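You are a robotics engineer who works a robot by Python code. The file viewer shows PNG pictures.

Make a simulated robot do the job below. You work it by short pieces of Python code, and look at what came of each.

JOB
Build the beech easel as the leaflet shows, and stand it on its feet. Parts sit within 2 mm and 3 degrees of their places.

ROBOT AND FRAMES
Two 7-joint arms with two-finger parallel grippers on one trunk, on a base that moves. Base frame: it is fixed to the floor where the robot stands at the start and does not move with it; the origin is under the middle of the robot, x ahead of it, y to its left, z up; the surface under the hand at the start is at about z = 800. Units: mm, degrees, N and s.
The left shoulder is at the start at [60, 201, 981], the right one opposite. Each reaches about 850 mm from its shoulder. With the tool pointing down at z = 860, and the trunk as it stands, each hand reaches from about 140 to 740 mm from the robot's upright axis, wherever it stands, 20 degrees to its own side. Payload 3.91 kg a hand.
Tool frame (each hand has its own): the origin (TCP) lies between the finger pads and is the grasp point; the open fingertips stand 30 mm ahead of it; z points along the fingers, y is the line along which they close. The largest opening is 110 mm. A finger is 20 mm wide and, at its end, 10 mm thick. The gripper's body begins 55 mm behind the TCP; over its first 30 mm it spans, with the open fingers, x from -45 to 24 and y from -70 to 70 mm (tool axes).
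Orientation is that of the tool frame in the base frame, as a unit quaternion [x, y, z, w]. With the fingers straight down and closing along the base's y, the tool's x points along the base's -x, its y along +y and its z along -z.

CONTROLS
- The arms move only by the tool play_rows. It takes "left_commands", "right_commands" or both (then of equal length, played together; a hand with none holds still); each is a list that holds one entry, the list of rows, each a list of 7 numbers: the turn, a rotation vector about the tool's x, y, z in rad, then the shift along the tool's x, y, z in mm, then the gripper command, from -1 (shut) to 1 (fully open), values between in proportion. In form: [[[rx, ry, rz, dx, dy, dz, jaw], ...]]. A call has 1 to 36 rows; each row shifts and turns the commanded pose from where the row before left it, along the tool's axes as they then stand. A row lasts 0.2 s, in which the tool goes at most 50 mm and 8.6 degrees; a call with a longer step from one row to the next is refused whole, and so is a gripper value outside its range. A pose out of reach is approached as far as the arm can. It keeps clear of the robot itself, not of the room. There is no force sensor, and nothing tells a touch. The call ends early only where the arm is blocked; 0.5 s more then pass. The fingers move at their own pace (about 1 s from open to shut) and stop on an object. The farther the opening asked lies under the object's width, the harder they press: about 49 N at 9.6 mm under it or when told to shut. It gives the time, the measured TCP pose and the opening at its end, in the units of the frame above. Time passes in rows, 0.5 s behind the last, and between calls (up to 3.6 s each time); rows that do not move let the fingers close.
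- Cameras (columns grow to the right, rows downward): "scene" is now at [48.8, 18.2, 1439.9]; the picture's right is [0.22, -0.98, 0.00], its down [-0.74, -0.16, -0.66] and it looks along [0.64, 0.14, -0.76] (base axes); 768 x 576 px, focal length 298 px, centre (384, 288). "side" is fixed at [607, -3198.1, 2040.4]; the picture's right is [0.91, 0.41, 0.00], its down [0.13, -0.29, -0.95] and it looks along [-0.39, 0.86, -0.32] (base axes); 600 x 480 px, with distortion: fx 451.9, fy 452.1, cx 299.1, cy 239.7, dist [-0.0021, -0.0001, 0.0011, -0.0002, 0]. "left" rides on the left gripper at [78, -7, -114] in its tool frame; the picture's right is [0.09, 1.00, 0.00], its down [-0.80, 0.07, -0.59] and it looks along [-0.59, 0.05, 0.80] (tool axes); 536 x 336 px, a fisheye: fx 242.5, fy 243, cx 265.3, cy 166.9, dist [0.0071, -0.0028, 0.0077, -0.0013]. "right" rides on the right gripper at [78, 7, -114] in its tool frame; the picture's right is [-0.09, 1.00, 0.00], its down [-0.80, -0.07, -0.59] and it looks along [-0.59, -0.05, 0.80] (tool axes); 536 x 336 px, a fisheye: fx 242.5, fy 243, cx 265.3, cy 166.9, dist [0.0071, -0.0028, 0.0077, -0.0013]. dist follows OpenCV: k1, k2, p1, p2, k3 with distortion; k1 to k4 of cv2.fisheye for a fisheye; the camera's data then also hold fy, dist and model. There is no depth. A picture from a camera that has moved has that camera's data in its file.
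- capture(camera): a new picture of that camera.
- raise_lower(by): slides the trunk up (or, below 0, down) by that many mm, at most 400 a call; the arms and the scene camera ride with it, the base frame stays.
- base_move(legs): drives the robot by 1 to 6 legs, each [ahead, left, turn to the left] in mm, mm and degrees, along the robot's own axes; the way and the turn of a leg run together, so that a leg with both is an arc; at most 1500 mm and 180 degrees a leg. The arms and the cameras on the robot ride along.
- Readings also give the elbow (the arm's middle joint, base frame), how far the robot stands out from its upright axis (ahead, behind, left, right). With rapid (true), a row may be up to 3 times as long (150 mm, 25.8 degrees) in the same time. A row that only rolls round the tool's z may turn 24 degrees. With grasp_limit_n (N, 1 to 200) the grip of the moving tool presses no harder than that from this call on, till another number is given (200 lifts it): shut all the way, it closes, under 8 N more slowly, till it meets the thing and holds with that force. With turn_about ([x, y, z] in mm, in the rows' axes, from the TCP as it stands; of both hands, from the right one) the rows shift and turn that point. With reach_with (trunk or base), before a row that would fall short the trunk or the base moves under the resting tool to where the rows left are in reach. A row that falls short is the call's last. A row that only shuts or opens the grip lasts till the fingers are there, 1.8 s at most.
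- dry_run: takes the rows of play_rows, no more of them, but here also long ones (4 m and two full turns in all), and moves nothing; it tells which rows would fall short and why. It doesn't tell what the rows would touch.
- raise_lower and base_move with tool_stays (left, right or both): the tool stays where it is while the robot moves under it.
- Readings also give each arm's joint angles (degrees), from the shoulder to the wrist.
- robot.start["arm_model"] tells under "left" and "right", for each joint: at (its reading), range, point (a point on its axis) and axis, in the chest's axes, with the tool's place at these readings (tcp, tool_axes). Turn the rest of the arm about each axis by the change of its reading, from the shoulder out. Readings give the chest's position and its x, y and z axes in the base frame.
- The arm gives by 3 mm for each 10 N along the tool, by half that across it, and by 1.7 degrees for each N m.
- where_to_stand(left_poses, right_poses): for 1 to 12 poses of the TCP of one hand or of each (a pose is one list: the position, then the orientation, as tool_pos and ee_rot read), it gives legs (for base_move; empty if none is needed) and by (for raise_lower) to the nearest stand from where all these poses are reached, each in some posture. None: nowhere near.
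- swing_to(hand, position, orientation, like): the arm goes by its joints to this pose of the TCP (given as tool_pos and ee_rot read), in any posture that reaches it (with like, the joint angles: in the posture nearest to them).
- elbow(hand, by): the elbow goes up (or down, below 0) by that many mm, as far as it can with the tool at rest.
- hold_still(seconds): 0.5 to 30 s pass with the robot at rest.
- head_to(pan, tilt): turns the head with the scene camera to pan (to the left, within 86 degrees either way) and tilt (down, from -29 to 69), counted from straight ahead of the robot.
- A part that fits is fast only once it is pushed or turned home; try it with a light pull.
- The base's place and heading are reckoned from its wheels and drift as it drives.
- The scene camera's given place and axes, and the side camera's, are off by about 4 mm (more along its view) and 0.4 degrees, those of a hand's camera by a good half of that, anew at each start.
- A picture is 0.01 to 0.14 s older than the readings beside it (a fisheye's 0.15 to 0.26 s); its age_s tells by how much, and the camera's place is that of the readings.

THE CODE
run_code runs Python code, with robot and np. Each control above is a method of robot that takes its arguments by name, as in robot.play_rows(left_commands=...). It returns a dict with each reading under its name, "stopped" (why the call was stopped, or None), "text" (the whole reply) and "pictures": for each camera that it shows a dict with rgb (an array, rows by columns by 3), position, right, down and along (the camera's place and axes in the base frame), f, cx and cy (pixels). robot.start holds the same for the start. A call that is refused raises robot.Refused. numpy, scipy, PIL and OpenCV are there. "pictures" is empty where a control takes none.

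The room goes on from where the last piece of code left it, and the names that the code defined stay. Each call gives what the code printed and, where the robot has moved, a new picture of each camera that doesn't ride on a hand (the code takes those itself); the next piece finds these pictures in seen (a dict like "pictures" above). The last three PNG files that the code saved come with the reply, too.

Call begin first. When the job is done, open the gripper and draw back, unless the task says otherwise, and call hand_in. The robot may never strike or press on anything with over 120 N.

Request:
begin()

```text
The code runs in /workdir/runs/start0.
time_s: 0.0
left_tool_pos: [359.8, 391.2, 1078.6]
left_ee_rot: [0.0, 1.0, 0.0, 0.0]
left_opening: 109.9
left_joint angles: [5.6, -0.7, -8.1, 88.5, -19.6, 87.3, -13.6]
left_elbow: [56.2, 316.4, 1298.1]
right_tool_pos: [376.2, 14.5, 1060.9]
right_ee_rot: [0.001, 1.0, 0.0, 0.0]
right_opening: 109.9
right_joint angles: [-26.8, 26.6, 23.7, 85.7, -23.3, 86.0, 54.7]
right_elbow: [194.6, -240.7, 1288.6]
trunk travel left (down, up): [-425.0, 165.0]
robot x, y, heading: [1.5, -1.7, 0.2]
stands out: [429.0, 287.0, 461.0, 313.0]
chest position: [1.4, 1.9, 979.5]
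chest axes: [[1.0, 0.0, -0.0013], [0.0, 1.0, -0.0008], [0.0013, 0.0008, 1.0]]
head pan, tilt: [12.5, 49.0]
at 0 s; pictures: scene, side
```

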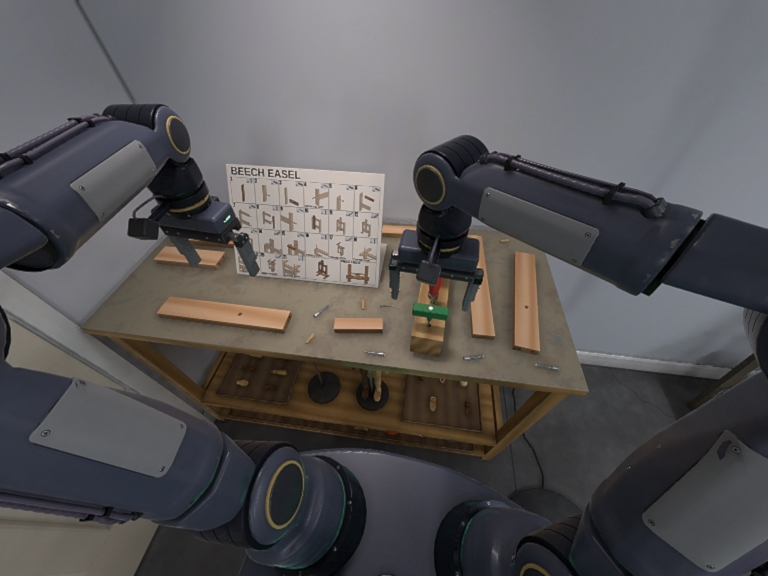

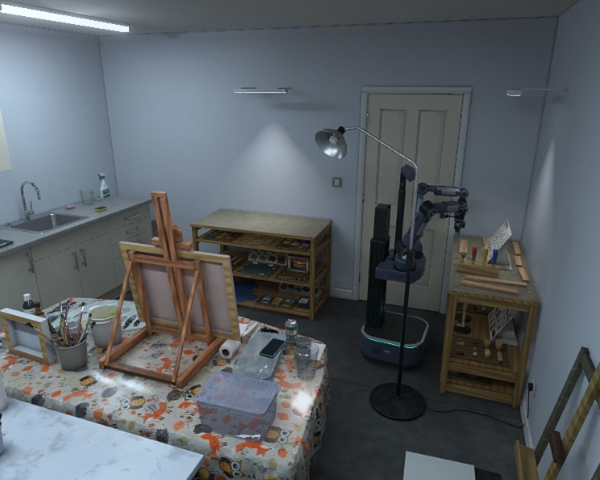

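```python
from PIL import Image
import cv2
print(robot.start.keys())
print(robot.start['arm_model'])
for c in ['left','right']:
    r=robot.capture(camera=c)
    p=r['pictures'][c]
    print({k:v for k,v in p.items() if k!='rgb'})
    Image.fromarray(p['rgb']).resize((1072,672),Image.LANCZOS).save(c+'.png')
p=robot.start['pictures']['scene']
print({k:v for k,v in p.items() if k!='rgb'})
Image.fromarray(p['rgb']).crop((70,140,610,420)).resize((1620,840),Image.LANCZOS).save('s.png')
```

```text
dict_keys(['stopped', 'text', 'time_s', 'left_tool_pos', 'left_ee_rot', 'left_opening', 'left_joint angles', 'left_elbow', 'right_tool_pos', 'right_ee_rot', 'right_opening', 'right_joint angles', 'right_elbow', 'trunk travel left (down, up)', 'robot x, y, heading', 'stands out', 'chest position', 'chest axes', 'head pan, tilt', 'pictures', 'arm_model'])
{'left': {'at': [5.63, -0.67, -8.09, 88.51, -19.57, 87.34, -13.63], 'range': [[-129.0, 129.0], [-84.0, 118.0], [-147.0, 147.0], [2.0, 152.0], [-164.0, 164.0], [-115.0, 115.0], [-172.0, 172.0]], 'point': [[58.9, 145.6, -150.8], [58.7, 200.6, 0.5], [57.4, 235.2, 95.8], [54.4, 315.9, 318.2], [151.3, 339.4, 313.7], [357.3, 389.4, 304.3], [357.4, 389.5, 234.3]], 'axis': [[-0.0012, 0.3422, 0.9397], [-0.0977, 0.9351, -0.3406], [0.0128, -0.3411, -0.94], [-0.2367, 0.9123, -0.3343], [-0.9708, -0.2356, 0.0445], [-0.2358, 0.9718, 0.0004], [-0.0016, -0.0008, 1.0]], 'slides': [False, False, False, False, False, False, False], 'tcp': [357.6, 389.6, 99.3], 'tool_axes': [[-1.0, -0.0001, -0.0016], [-0.0001, 1.0, 0.0008], [0.0016, 0.0008, -1.0]]}, 'right': {'at': [-26.77, 26.64, 23.71, 85.73, -23.3, 86.03, 54.66], 'range': [[-129.0, 129.0], [-84.0, 118.0], [-147.0, 147.0], [2.0, 152.0], [-164.0, 164.0], [-115.0, 115.0], [-172.0, 172.0]], 'point': [[58.9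, -146.9, -151.0], [58.7, -202.2, 0.1], [99.2, -214.1, 92.4], [193.6, -241.9, 307.5], [251.3, -160.7, 300.8], [373.9, 11.9, 286.7], [374.1, 12.0, 216.7]], 'axis': [[0.0012, 0.3436, -0.9391], [-0.4509, 0.8384, 0.3062], [0.3991, -0.1175, 0.9094], [-0.7339, 0.5537, 0.3936], [0.5779, 0.8134, -0.0667], [-0.8153, 0.5791, -0.0012], [0.0025, 0.0014, -1.0]], 'slides': [False, False, False, False, False, False, False], 'tcp': [374.4, 12.2, 81.7], 'tool_axes': [[-1.0, 0.0009, -0.0025], [0.0009, 1.0, 0.0014], [0.0025, 0.0014, -1.0]]}}
{'position': array([ 282.9,  384.9, 1192.2]), 'right': array([-8.810e-02,  9.961e-01, -2.000e-04]), 'down': array([0.8007, 0.0709, 0.5949]), 'along': array([ 0.5926,  0.0522, -0.8038]), 'f': 242.5, 'cx': 265.3, 'cy': 166.9, 'fy': 243.0, 'dist': array([ 0.0071, -0.0028,  0.0077, -0.0013]), 'model': 'fisheye', 'age_s': 0.243}
{'position': array([ 300.7,   21.5, 1174.7]), 'right': array([ 8.740e-02,  9.961e-01, -2.000e-04]), 'down': array([ 0.8008, -0.0702,  0.5948]), 'along': array([ 0.5925, -0.0522, -0.8039]), 'f': 242.5, 'cx': 265.3, 'cy': 166.9, 'fy': 243.0, 'dist': array([ 0.0071, -0.0028,  0.0077, -0.0013]), 'model': 'fisheye', 'age_s': 0.196}
{'position': array([  48.8,   18.2, 1439.9]), 'right': array([ 2.169e-01, -9.762e-01,  5.000e-04]), 'down': array([-0.7371, -0.1641, -0.6556]), 'along': array([ 0.6401,  0.1418, -0.7551]), 'f': 298.1, 'cx': 384.0, 'cy': 288.0, 'age_s': 0.044}
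at 0 s; pictures: left.png, right.png, s.png
```

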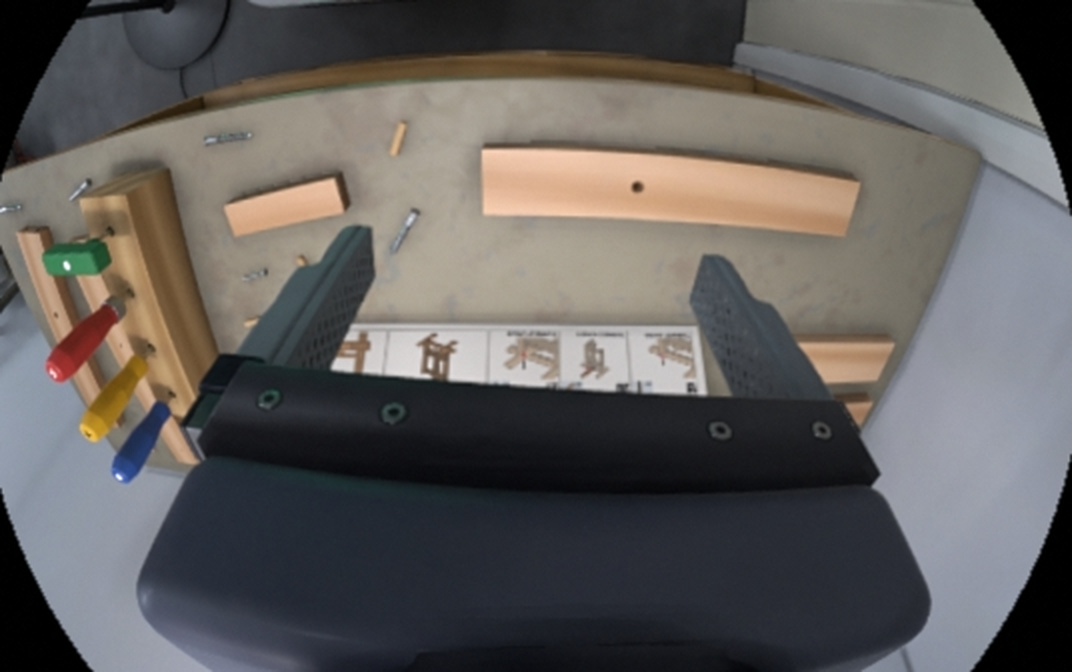

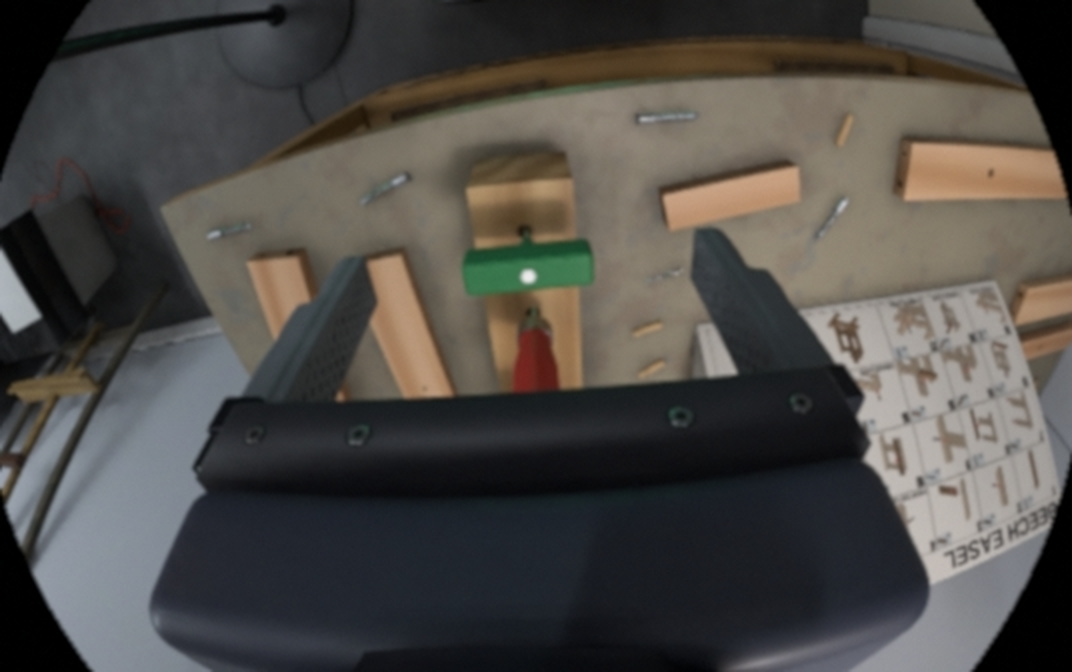

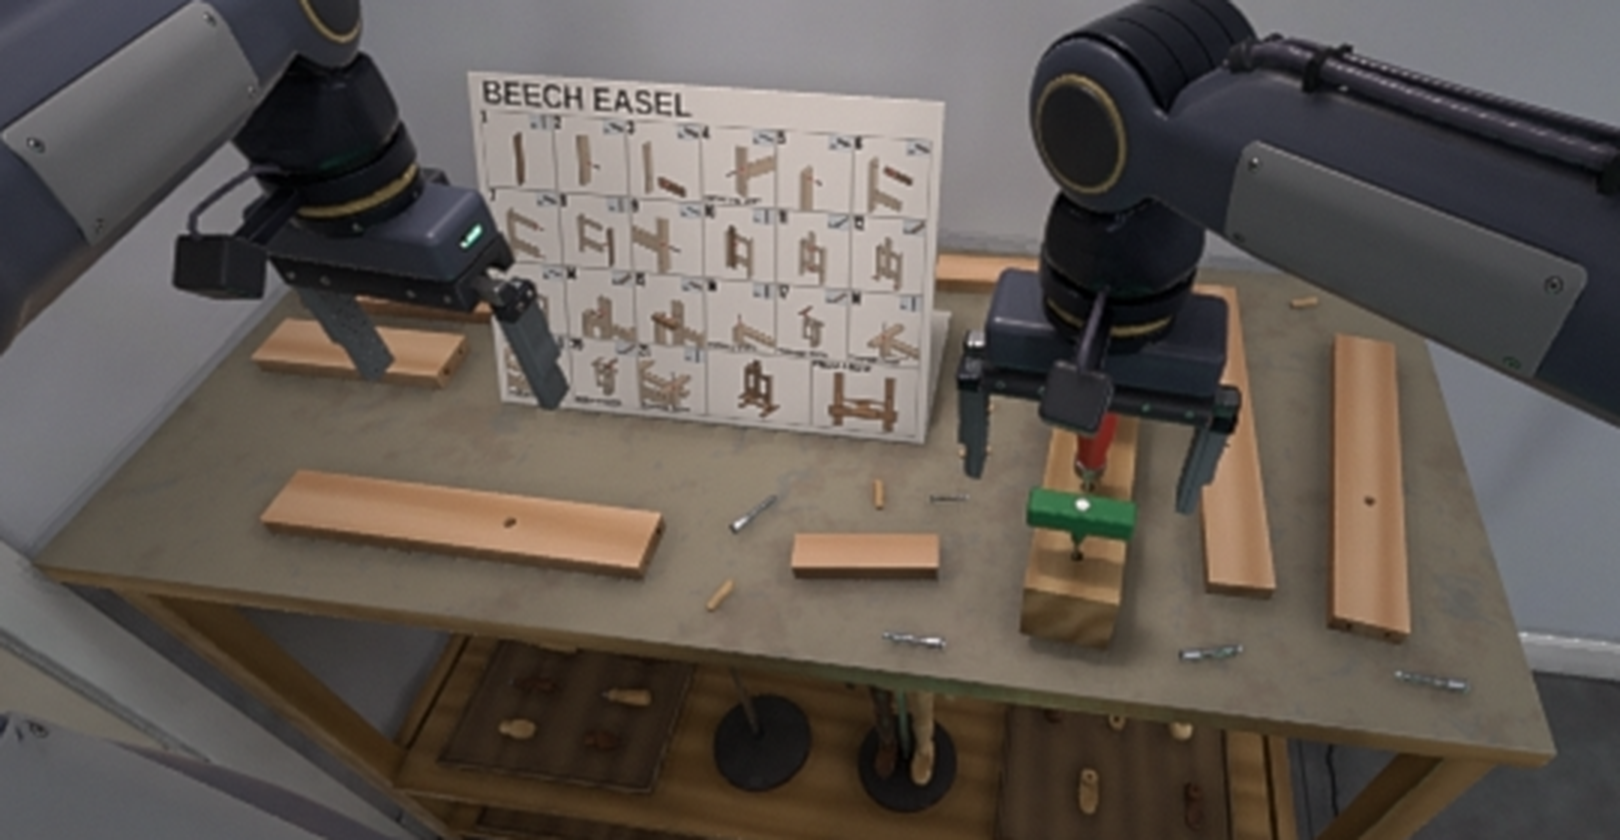

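```python
src = r'''
import numpy as np, cv2, pickle, os
from PIL import Image, ImageDraw
from scipy.spatial.transform import Rotation as Rot
np.set_printoptions(precision=2, suppress=True, linewidth=160)
A=lambda *x: np.array(x[0] if len(x)==1 else x,dtype=float)
def unit(v):
    v=np.array(v,float); return v/np.linalg.norm(v)
def ray(p,u,v):
    x=(u-p['cx'])/p['f']; y=(v-p['cy'])/p.get('fy',p['f'])
    if p.get('model')=='fisheye':
        td=np.hypot(x,y); k=p['dist']; t=td
        for _ in range(10):
            t=td/(1+k[0]*t**2+k[1]*t**4+k[2]*t**6+k[3]*t**8)
        s=np.sin(t)/td if td>1e-9 else 1
        d=A(x*s,y*s,np.cos(t))
    else: d=unit([x,y,1])
    return unit(d[0]*A(p['right'])+d[1]*A(p['down'])+d[2]*A(p['along']))
def proj(p,P):
    P=np.asarray(P,float); D=P-A(p['position'])
    x=D@A(p['right']); y=D@A(p['down']); z=D@A(p['along'])
    if p.get('model')=='fisheye':
        r=np.hypot(x,y)+1e-12; t=np.arctan2(r,z); k=p['dist']
        td=t*(1+k[0]*t**2+k[1]*t**4+k[2]*t**6+k[3]*t**8)
        return np.stack([p['cx']+p['f']*td*x/r,p['cy']+p['fy']*td*y/r],-1)
    return np.stack([p['cx']+p['f']*x/z,p['cy']+p.get('fy',p['f'])*y/z],-1)
def onz(p,u,v,z):
    d=ray(p,u,v); o=A(p['position']); return o+d*(z-o[2])/d[2]
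def onplane(p,u,v,P0,n):
    d=ray(p,u,v); o=A(p['position']); return o+d*((A(P0)-o)@n)/(d@n)
def tri(obs):
    M=np.zeros((3,3)); b=np.zeros(3)
    for p,u,v in obs:
        d=ray(p,u,v); Q=np.eye(3)-np.outer(d,d); M+=Q; b+=Q@A(p['position'])
    X=np.linalg.solve(M,b)
    return X,[np.round(proj(p,X)-A(u,v),1) for p,u,v in obs]
def ortho(p,O,ex,ey,w,h,s,interp=cv2.INTER_CUBIC):
    """plane picture: centre O, ex to the right, ey down; w,h in mm; s px per mm"""
    W=int(w*s); H=int(h*s)
    a=(np.arange(W)-W/2)/s; b=(np.arange(H)-H/2)/s
    P=A(O)[None,None]+a[None,:,None]*A(ex)+b[:,None,None]*A(ey)
    uv=proj(p,P).astype(np.float32)
    return cv2.remap(np.ascontiguousarray(p['rgb']),uv[...,0],uv[...,1],interp)
def save(img,name,s=1):
    im=Image.fromarray(np.ascontiguousarray(img))
    if s!=1: im=im.resize((int(im.width*s),int(im.height*s)),Image.LANCZOS)
    im.save(name)
def Rzy(z,y):
    z=unit(z); y=A(y); y=unit(y-(y@z)*z); return np.stack([np.cross(y,z),y,z],1)
def Rzx(z,x):
    z=unit(z); x=A(x); x=unit(x-(x@z)*z); return np.stack([x,np.cross(z,x),z],1)
def RA(ax,deg): return Rot.from_rotvec(unit(ax)*np.radians(deg)).as_matrix()
def Rdown(yaw=0): return RA([0,0,1],yaw)@np.diag([-1.,1,-1])
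def quat(R): return [float(x) for x in Rot.from_matrix(R).as_quat()]
'''
open('h1.py','w').write(src); exec(src)
p=robot.start['pictures']['scene']
S=lambda u,v:(70+u/3-.33,140+v/3-.33)
for n,uv in dict(bl=(502,402),br=(923,442),tfl=(35,567),tfr=(1555,757),tbr=(1395,275)).items():
    print(n,onz(p,*S(*uv),800))
print(robot.start['text'])
import inspect
print([m for m in dir(robot) if not m.startswith('_')])
pl=robot.capture(camera='left'); print(pl.keys()); print(pl['text'])
pl=pl['pictures']['left']
pr=robot.capture(camera='right')['pictures']['right']
print(tri([(p,*S(468,72)),(pr,1060/2,545/2)]))
print(tri([(p,*S(944,101)),(pr,925/2,585/2)]))
print(tri([(p,*S(502,402)),(pr,996/2,281/2),(pl,697/2,326/2)]))
```

```text
bl [551.45 576.09 800.  ]
br [590.79 157.73 800.  ]
tfl [290.6  859.15 800.  ]
tfr [ 394.53 -361.46  800.  ]
tbr [ 952.29 -307.13  800.  ]
time_s: 0.0
left_tool_pos: [359.8, 391.2, 1078.6]
left_ee_rot: [0.0, 1.0, 0.0, 0.0]
left_opening: 109.9
left_joint angles: [5.6, -0.7, -8.1, 88.5, -19.6, 87.3, -13.6]
left_elbow: [56.2, 316.4, 1298.1]
right_tool_pos: [376.2, 14.5, 1060.9]
right_ee_rot: [0.001, 1.0, 0.0, 0.0]
right_opening: 109.9
right_joint angles: [-26.8, 26.6, 23.7, 85.7, -23.3, 86.0, 54.7]
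right_elbow: [194.6, -240.7, 1288.6]
trunk travel left (down, up): [-425.0, 165.0]
robot x, y, heading: [1.5, -1.7, 0.2]
stands out: [429.0, 287.0, 461.0, 313.0]
chest position: [1.4, 1.9, 979.5]
chest axes: [[1.0, 0.0, -0.0013], [0.0, 1.0, -0.0008], [0.0013, 0.0008, 1.0]]
head pan, tilt: [12.5, 49.0]
['Refused', 'start']
dict_keys(['stopped', 'text', 'taken', 'pictures'])
taken
(array([ 682.46,  560.64, 1084.64]), [array([ 2.6, -4. ]), array([ 1.9, -5.2])])
(array([ 470.02,  130.25, 1166.86]), [array([-11.3,  23.8]), array([-15.8,  56.5])])
(array([540.67, 572.14, 810.49]), [array([-2.1,  0.3]), array([-0.7,  0.6]), array([-1.7,  0.2])])
at 0 s; pictures: none, as the robot has not moved
```

```python
src2 = r'''
ST={}
JAW={'left':1.0,'right':1.0}
def upd(r):
    for k,v in r.items():
        if k not in('pictures',): ST[k]=v
    return r
def pos(h): return A(ST[h+'_tool_pos'])
def rot(h): return Rot.from_quat(ST[h+'_ee_rot']).as_matrix()
def jw(mm): return float(np.clip(mm/55.-1,-1,1))
def path_rows(P0,R0,wps,jaw,step,astep,n=None):
    rows=[]; P,R=P0,R0
    for (P1,R1) in wps:
        P1=A(P1); rv=Rot.from_matrix(R.T@R1).as_rotvec()
        k=n or max(1,int(np.ceil(max(np.linalg.norm(P1-P)/step,np.degrees(np.linalg.norm(rv))/astep)-1e-9)))
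        dR=Rot.from_rotvec(rv/k).as_matrix(); dP=(P1-P)/k
        for i in range(k):
            rows.append([float(x) for x in (*(rv/k),*(R.T@dP),jaw)]); R=R@dR
        P=P1
    return rows
def play(h,rows,**kw):
    r=None
    for i in range(0,len(rows),36):
        r=upd(robot.play_rows(**{h+'_commands':[rows[i:i+36]]},**kw))
        if r['stopped']: print('STOPPED',r['stopped']); break
    return r
def err(h,P,R):
    return pos(h)-A(P), np.degrees(Rot.from_matrix(rot(h)@R.T).as_rotvec())
def move(h,P=None,R=None,step=35,astep=7,via=(),v=True,**kw):
    P=pos(h) if P is None else A(P); R=rot(h) if R is None else R
    rows=path_rows(pos(h),rot(h),list(via)+[(P,R)],JAW[h],step,astep)
    r=play(h,rows,**kw)
    if v:
        e=err(h,P,R); print(h,'at',pos(h),'err',e[0],e[1],'open',ST[h+'_opening'],'t',ST['time_s'])
    return r
def dry(h,P,R,via=()):
    rows=path_rows(pos(h),rot(h),list(via)+[(P,R)],JAW[h],100,15)
    r=robot.dry_run(**{h+'_commands':[rows]}); print(r['text']); return r
def grip(h,mm,n=1,**kw):
    JAW[h]=jw(mm); r=play(h,[[0,0,0,0,0,0,JAW[h]]]*n,**kw); print(h,'opening',ST[h+'_opening']); return r
PICS={}
def cap(c,name=None):
    p=robot.capture(camera=c)['pictures'][c]
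    if c in('left','right'): p['tp']=pos(c); p['tR']=rot(c)
    if name: PICS[name]=p
    return p
def joints(h): return A(ST[h+'_joint angles'])
def swing(h,P,R,like=None):
    kw={} if like is None else dict(like=[float(x) for x in like])
    r=upd(robot.swing_to(hand=h,position=[float(x) for x in P],orientation=quat(R),**kw))
    e=err(h,P,R); print(h,'swung',pos(h),'err',e[0],e[1],'joints',joints(h),r['stopped']); return r
'''
open('h2.py','w').write(src2); exec(src2)
upd(robot.start)
e=np.radians(40)
R=Rzy([np.cos(e),0.08,-np.sin(e)],[-.08,1,0])
dry('left',[500,380,1000],R)
r=move('left',[480,380,1020],R); print(r['text'])
p=cap('left','lf0'); save(p['rgb'][::-1,::-1],'a.png',2.5)
```

```text
every row is in reach
left at [ 479.7  379.6 1020.3] err [-0.3 -0.4  0.3] [-0.15  0.26 -0.07] open 109.9 t 2.7
time_s: 2.7
left_tool_pos: [479.7, 379.6, 1020.3]
left_ee_rot: [-0.04, 0.906, 0.024, 0.421]
left_opening: 109.9
left_joint angles: [6.4, -1.7, -12.7, 114.3, -7.8, 12.7, -17.1]
left_elbow: [50.6, 317.1, 1301.0]
right_tool_pos: [376.5, 14.5, 1060.7]
right_ee_rot: [0.001, 1.0, -0.001, -0.001]
right_opening: 109.9
right_joint angles: [-26.8, 26.7, 23.7, 85.6, -23.3, 86.1, 54.7]
right_elbow: [196.0, -240.3, 1289.9]
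left joints allow a turn about the tool's z of: [160.0, -190.0]
trunk travel left (down, up): [-425.0, 165.0]
robot x, y, heading: [1.5, -1.7, 0.2]
stands out: [514.0, 287.0, 449.0, 313.0]
chest position: [1.4, 1.8, 979.5]
chest axes: [[1.0, 0.0, -0.0013], [0.0, 1.0, -0.0007], [0.0013, 0.0007, 1.0]]
head pan, tilt: [12.5, 49.0]
at 3 s; pictures: scene, side, a.png
```

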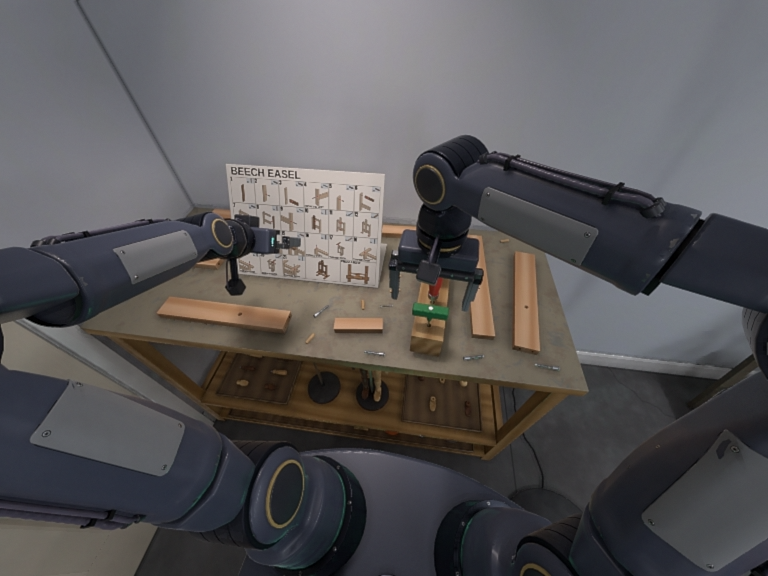

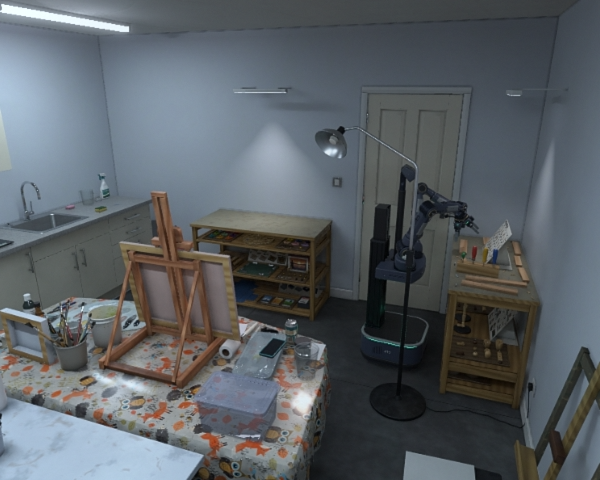

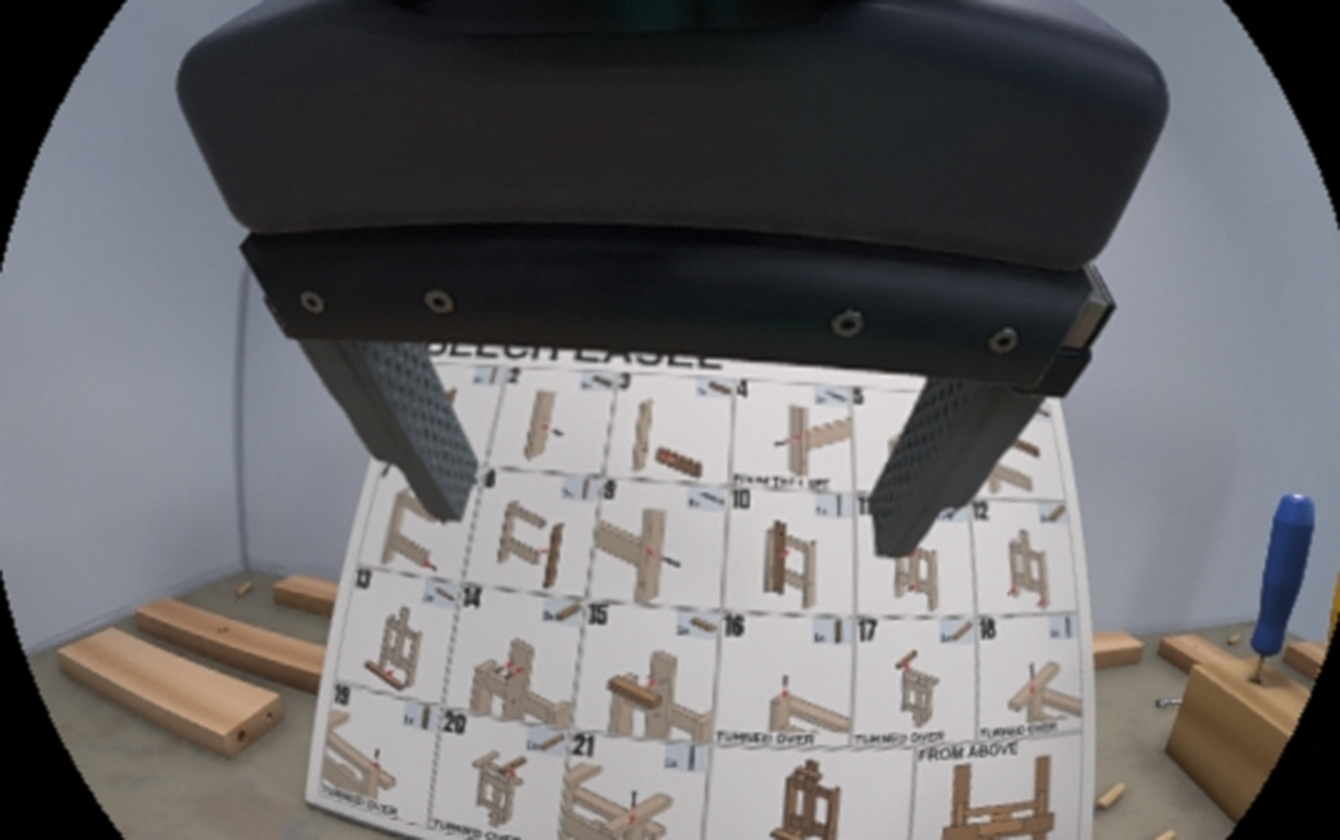

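```python
ps=robot.start['pictures']['scene']; p=PICS['lf0']
F=lambda U,V:(535.5-U/2.5,335.5-V/2.5)
pts=[]
for a,b in [((307,803),(502,402)),((737,378),(705,126)),((711,745),(707,350)),((915,745),(811,359)),((506,367),(554,115)),((975,500),(852,216)),((462,591),(566,268))]:
    X,e=tri([(p,*F(*a)),(ps,*S(*b))]); print(X,e); pts.append(X)
pts=np.array(pts); c=pts.mean(0); u,s,vt=np.linalg.svd(pts-c); n=vt[2]*np.sign(-vt[2][0]); print(c,n,s)
for b in [(468,72),(944,101),(502,402),(923,442)]: print(onplane(ps,*S(*b),c,n))
```

```text
[580.52 614.49 759.79] [array([-2.4,  0.1]), array([-1.4,  0.4])]
[ 702.91  376.09 1037.78] [array([-1.1, -1. ]), array([-0.8, -0.6])]
[610.5  372.17 856.24] [array([0.3, 0.7]), array([0.1, 0.3])]
[611.8  268.17 863.35] [array([0.5, 1.4]), array([0.2, 0.7])]
[ 692.1   516.02 1036.67] [array([-2.3, -1.2]), array([-1.7, -0.4])]
[675.13 237.03 981.84] [array([0.8, 1.2]), array([0.4, 0.7])]
[638.97 518.57 909.13] [array([-1.5, -1. ]), array([-0.9, -0.4])]
[644.56 414.65 920.69] [-0.91  0.01  0.41] [362.53 251.11  12.37]
[ 709.07  596.29 1057.59]
[ 712.38  164.6  1078.67]
[577.66 605.18 766.63]
[587.85 156.97 803.47]
at 3 s; pictures: none, as the robot has not moved
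```

```python
from scipy.optimize import least_squares
def lf(x):
    cx,cy,yaw,lean,z0,W,H=x
    ex=RA([0,0,1],yaw)@A(0,-1,0); up=RA([0,0,1],yaw)@A(np.sin(np.radians(lean)),0,np.cos(np.radians(lean)))
    O=A(cx,cy,z0); return O,ex,up,W,H
def res(x):
    O,ex,up,W,H=lf(x)
    C=[O-ex*W/2+up*H,O+ex*W/2+up*H,O-ex*W/2,O+ex*W/2]
    r=[proj(ps,c_)-A(S(*b)) for c_,b in zip(C,[(468,72),(944,101),(502,402),(923,442)])]
    r.append(proj(p,C[2])-A(F(307,803))); r.append([(x[4]-802)/2,0])
    return np.concatenate(r)
o=least_squares(res,[570,367,5,20,800,420,297]); print(o.x,o.fun)
LO,Lex,Lup,LW,LH=lf(o.x); Ln=np.cross(Lex,Lup); print(Ln)
save(ortho(p,LO+Lup*LH/2,Lex,-Lup,450,330,3),'a.png')
```

```text
[566.16 367.1    5.99  32.59 801.87 423.41 304.11] [ 0.02  0.23 -0.18 -0.24 -2.04  1.24  0.19  0.27 -1.25  0.55 -0.07  0.  ]
[-0.84 -0.09  0.54]
at 3 s; pictures: a.png
```

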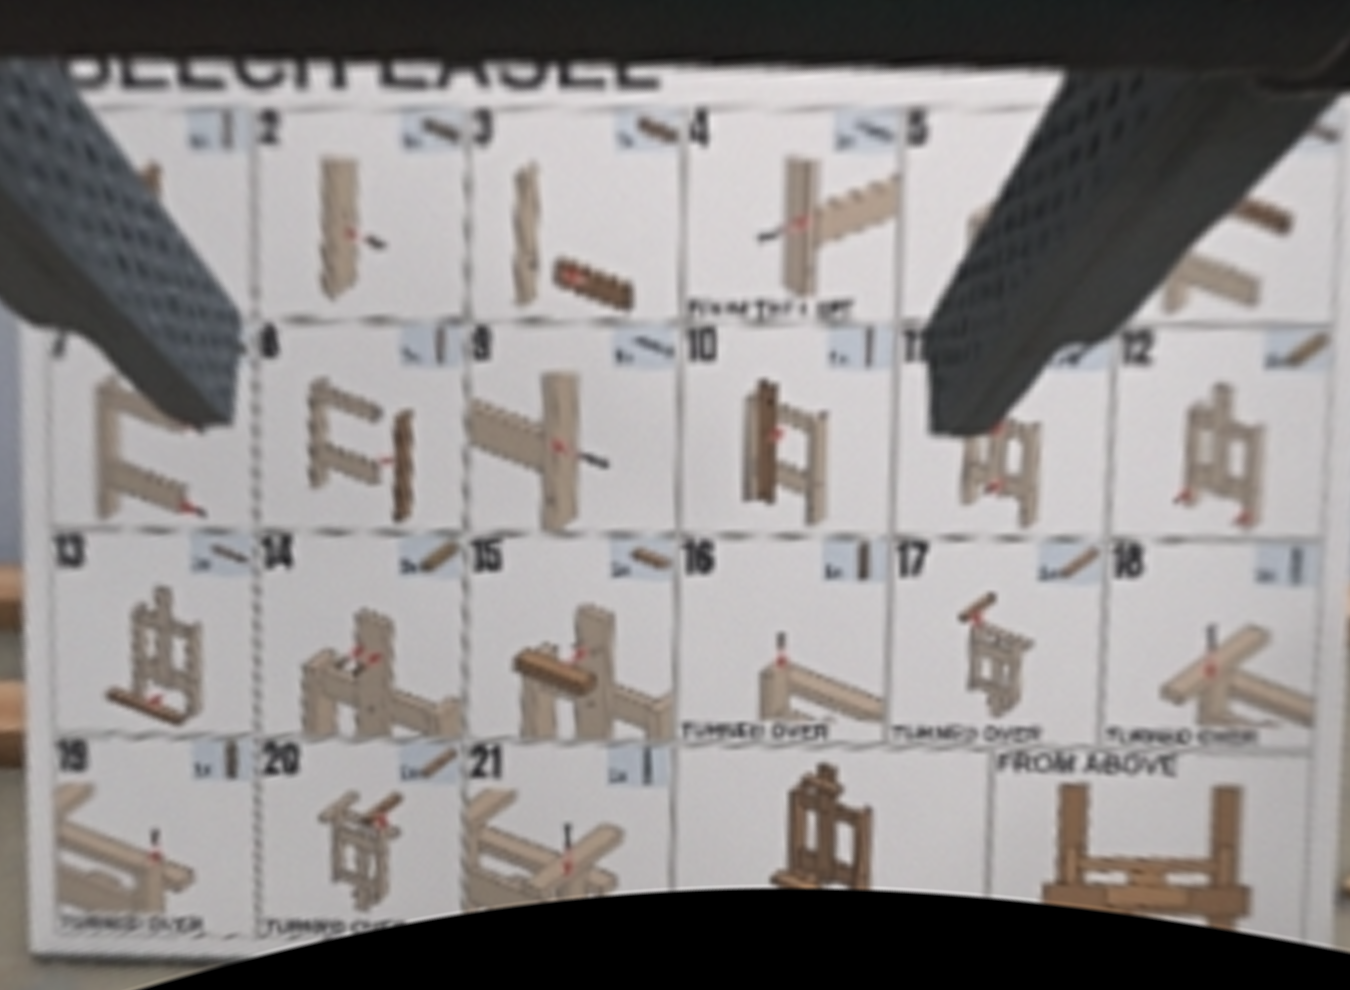

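```python
import time
def leafpose(a,b,d):
    R=Rzy(-Ln,-Lex)
    C=LO+Lex*a+Lup*b+Ln*d
    return C-R@A(78,-7,-114),R
for i,(a,b) in enumerate([(-110,100),(60,100)]):
    P,R=leafpose(a,b,225); move('left',P,R); p=cap('left',f'lf{i+1}'); print(joints('left'))
ims=[ortho(PICS[k],LO+Lup*LH/2,Lex,-Lup,450,330,2) for k in('lf1','lf2')]
save(np.vstack(ims),'a.png')
```

```text
left at [ 557.9  484.6 1011.4] err [ 1.6   0.89 -0.23] [ 0.09 -0.19  0.06] open 109.9 t 4.0
[ 28.8  14.5  -3.2  94.5  53.1  15.9 -81. ]
left at [ 570.2  313.3 1014. ] err [-3.85 -1.34  2.37] [ 0.14 -0.08 -0.03] open 109.9 t 5.5
[-19.2  14.1 -29.7 109.1  56.6  -4.3 -69.6]
at 5 s; pictures: scene, side, a.png
```

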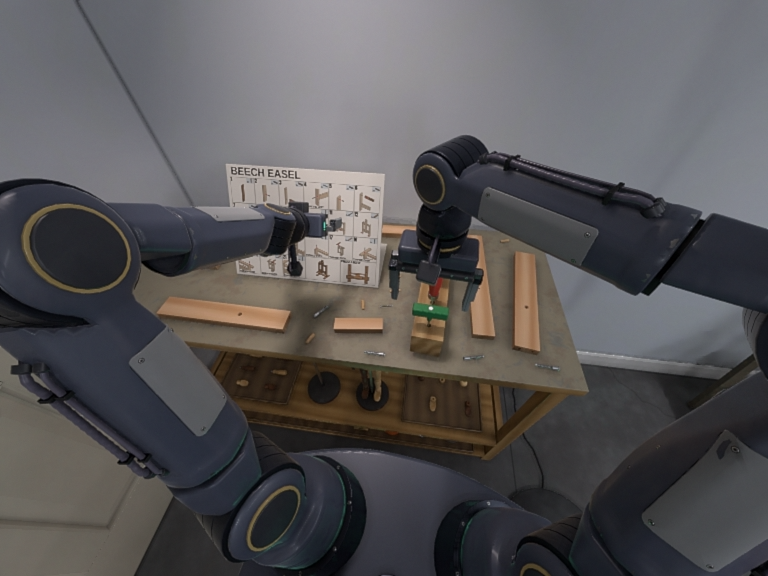

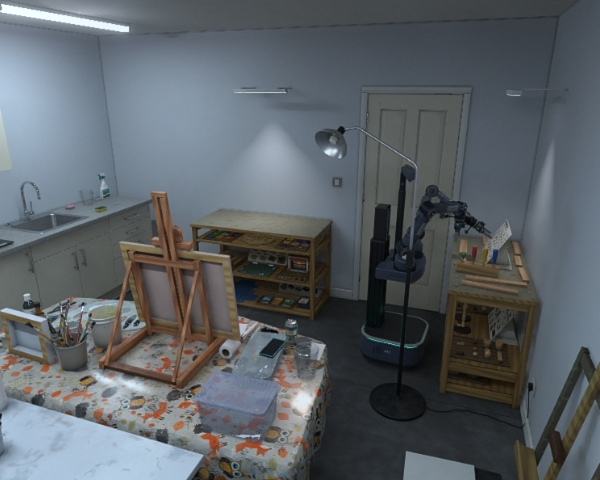

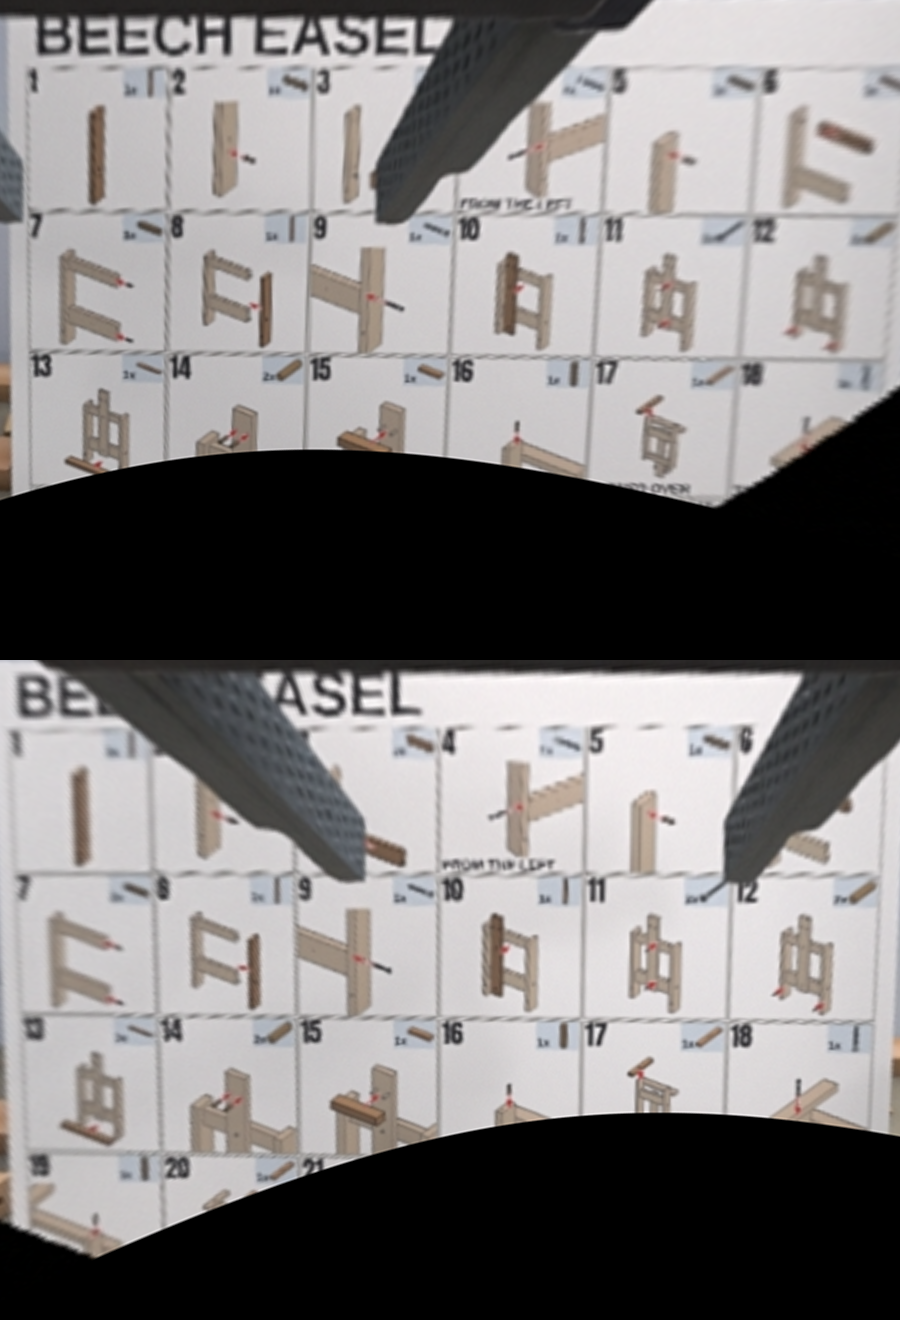

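```python
def o2P(U,V,O,ex,ey,w,h,s): return A(O)+(U/s-w/2)*A(ex)+(V/s-h/2)*A(ey)
pairs=[((168,68),(152,68)),((608,68),(588,69)),((165,212),(157,212)),((455,212),(440,214)),((600,214),(585,216)),((161,354),(159,355)),((449,355),(438,358)),((594,357),(583,359)),((738,359),(727,361))]
pts=[]
for a,b in pairs:
    ob=[]
    for k,uv in (('lf1',a),('lf2',b)):
        X=o2P(*uv,LO+Lup*LH/2,Lex,-Lup,450,330,2); ob.append((PICS[k],*proj(PICS[k],X)))
    X,e=tri(ob); pts.append(X); print((X-LO)@np.stack([Lex,Lup,Ln],1),e)
pts=np.array(pts); c=pts.mean(0); u,s,vt=np.linalg.svd(pts-c); n=vt[2]*np.sign(-vt[2][0]); print(c,n,s)
```

```text
[-139.67  274.87   10.21] [array([0., 0.]), array([ 0., -0.])]
[ 68.55 272.96  12.29] [array([ 0. , -0.1]), array([-0. ,  0.1])]
[-141.79  208.51    5.24] [array([0., 0.]), array([ 0., -0.])]
[ -2.37 205.99   9.45] [array([ 0. , -0.4]), array([-0. ,  0.4])]
[ 67.22 205.13   9.24] [array([ 0. , -0.4]), array([-0. ,  0.4])]
[-144.31  139.56    1.4 ] [array([ 0.1, -0.3]), array([-0. ,  0.2])]
[ -4.01 137.62   7.03] [array([ 0. , -0.8]), array([-0.1,  0.8])]
[ 66.31 136.91   6.91] [array([-0. , -0.5]), array([-0. ,  0.5])]
[136.21 135.96   6.81] [array([-0. , -0.4]), array([-0. ,  0.5])]
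[660.93 387.54 966.76] [-0.86 -0.07  0.5 ] [305.76 155.44   3.04]
at 5 s; pictures: none, as the robot has not moved
```

```python
Ln=unit([-0.866*np.cos(np.radians(4.9)),-0.866*np.sin(np.radians(4.9)),0.5]); Lex=RA([0,0,1],4.9)@A(0,-1,0); Lup=np.cross(Ln,Lex)
X=pts[3]; LO=X-Lup*206; LO=LO+Ln*((c-LO)@Ln); print(LO,Lup)
def leafpose(a,b,d,tilt=8):
    R=Rzy(-Ln*np.cos(np.radians(tilt))-Lup*np.sin(np.radians(tilt)),-Lex)
    C=LO+Lex*a+Lup*b+Ln*d
    return C-R@A(78,-7,-114),R
SC=[]
def scan(lst):
    for a,b in lst:
        P,R=leafpose(a,b,176); move('left',P,R,step=25,v=False); 
        e=err('left',P,R)
        p=cap('left'); p['ab']=(a,b); SC.append(p); print(a,b,e[0],joints('left'))
# move the right hand a bit away first
move('right',[376,-120,1080])
scan([(35,190),(-35,190),(-105,190),(-175,190)])
ims=[ortho(p,LO+Lex*p['ab'][0]+Lup*240,Lex,-Lup,76,76,8) for p in SC[::-1]]
save(np.vstack([np.hstack(ims[:2]),np.hstack(ims[2:])]),'a.png'); save(SC[0]['rgb'][::-1,::-1],'b.png',2.5)
```

```text
[566.6  371.49 801.6 ] [0.5  0.04 0.87]
right at [ 375.4 -122.3 1083. ] err [-0.6 -2.3  3. ] [ 0.11 -0.   -0.11] open 109.9 t 7.4
35 190 [0.76 0.74 0.28] [-31.5  35.  -62.6  83.   54.2  26.8 -51.9]
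-35 190 [-1.06 -0.01 -0.72] [-18.8  32.7 -57.1  77.9  55.7  32.1 -59. ]
-105 190 [ 3.32  1.55 -0.72] [ -5.9  34.3 -54.2  69.4  60.3  40.1 -65.2]
-175 190 [-1.   -0.49 -0.12] [  6.3  36.9 -51.5  59.3  61.8  47.5 -65.5]
at 12 s; pictures: scene, side, a.png, b.png
```

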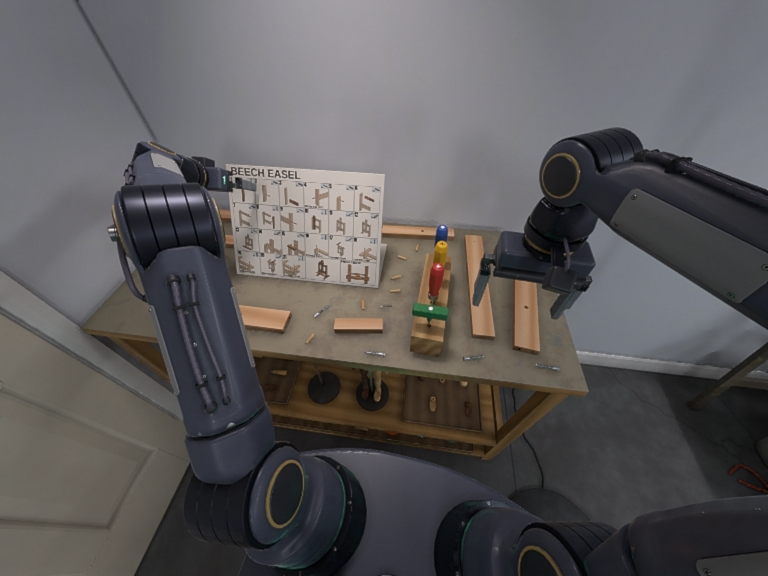

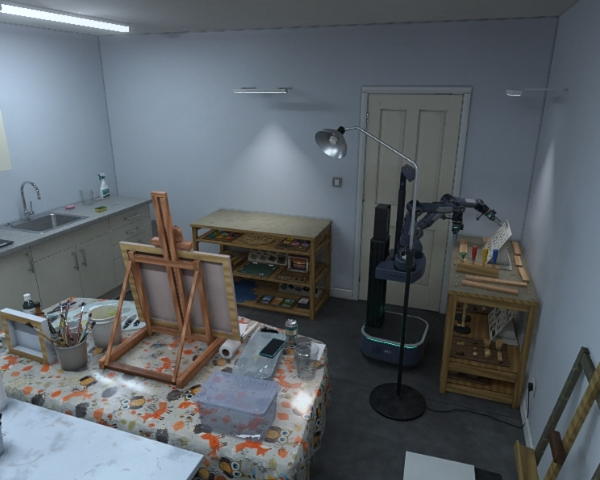

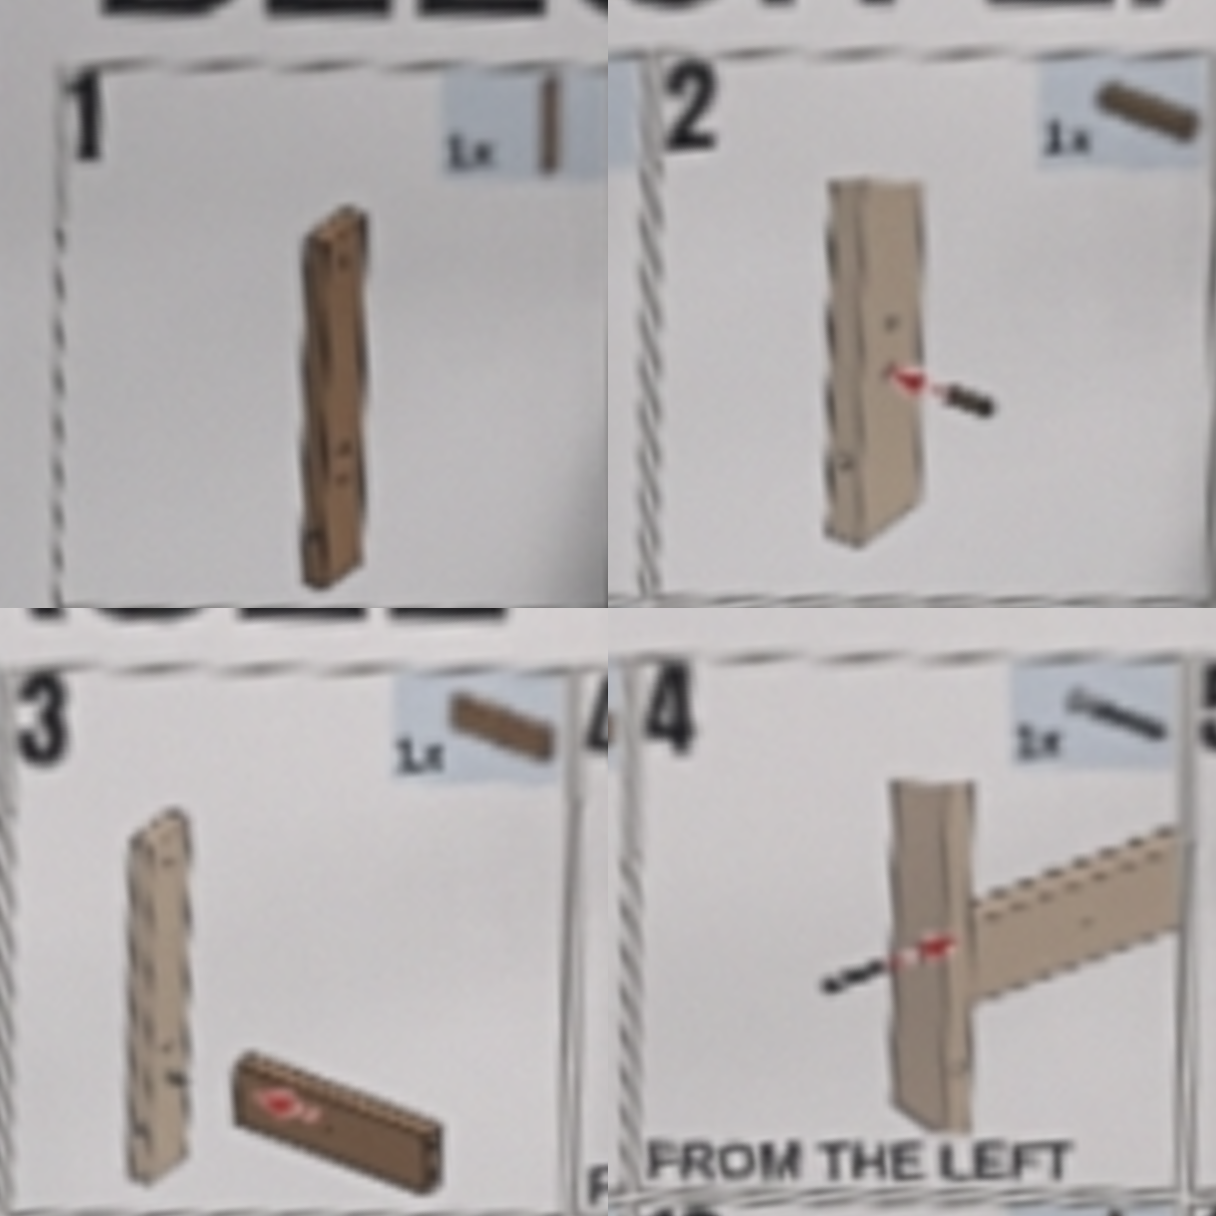

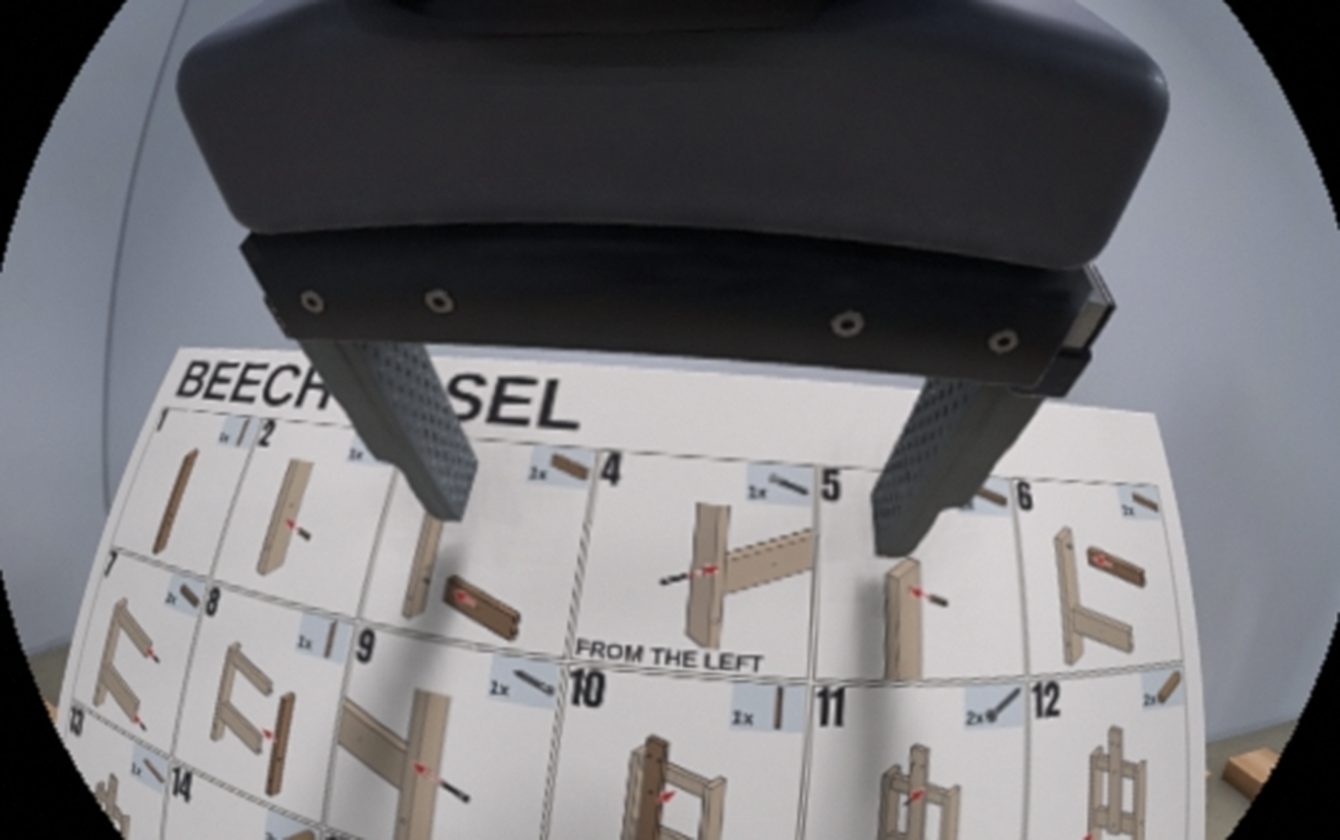

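```python
def scan(lst):
    for a,b in lst:
        P,R=leafpose(a,b,176); r=move('left',P,R,step=20,v=False); 
        if r['stopped']: print('stop',a,b); break
        upd(robot.hold_still(seconds=0.5))
        e=err('left',P,R)
        p=cap('left'); p['ab']=(a,b); SC.append(p); print(a,b,e[0],ST['chest position'][2])
xs=[-175,-140,-105,-70,-35,0,35,70,105,140,175]
scan([(a,205) for a in xs]+[(a,160) for a in xs[::-1]]+[(a,115) for a in xs])
```

```text
-175 205 [-0.57  0.77  0.68] 981.8
-140 205 [ 1.44 -1.96 -0.82] 981.6
-105 205 [-1.95 -0.39  0.28] 981.6
-70 205 [ 0.46  0.58 -0.22] 981.6
-35 205 [-0.33 -0.45 -1.02] 981.6
0 205 [-0.62  2.83  1.68] 981.6
35 205 [ 0.79 -0.8   0.98] 981.6
70 205 [-0.1  -0.63 -0.92] 981.4
105 205 [-0.49  0.54  0.38] 981.4
140 205 [ 0.62  0.91 -0.42] 981.1
175 205 [ 0.03 -1.01 -0.62] 980.4
175 160 [2.15 0.91 0.76] 980.4
140 160 [-0.46 -1.96  1.56] 980.9
105 160 [-1.27  1.46 -1.74] 980.8
70 160 [-0.18 -1.01 -0.54] 980.8
35 160 [-1.09  0.92  2.36] 980.8
0 160 [-0.5  -1.05 -1.04] 980.8
-35 160 [1.09 0.78 1.66] 980.8
-70 160 [-0.02  0.1  -1.74] 981.1
-105 160 [ 0.17 -0.87 -1.94] 981.1
-140 160 [ 1.06 -1.04  1.56] 981.0
-175 160 [-0.85  1.29  0.16] 981.0
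-175 115 [-1.33 -1.19 -0.37] 981.0
-140 115 [ 1.68 -0.02  1.93] 980.6
-105 115 [-0.01  1.55  1.13] 980.6
-70 115 [-0.8   1.03 -3.17] 980.8
-35 115 [0.31 0.1  0.23] 980.8
0 115 [ 0.42 -0.23  0.63] 980.8
35 115 [-0.67 -1.36  0.63] 980.8
70 115 [1.04 0.11 0.33] 980.8
105 115 [-2.45  1.89 -0.37] 980.8
140 115 [ 1.96 -1.34 -1.07] 980.8
175 115 [-1.63 -0.77 -0.17] 980.8
at 58 s; pictures: scene, side
```

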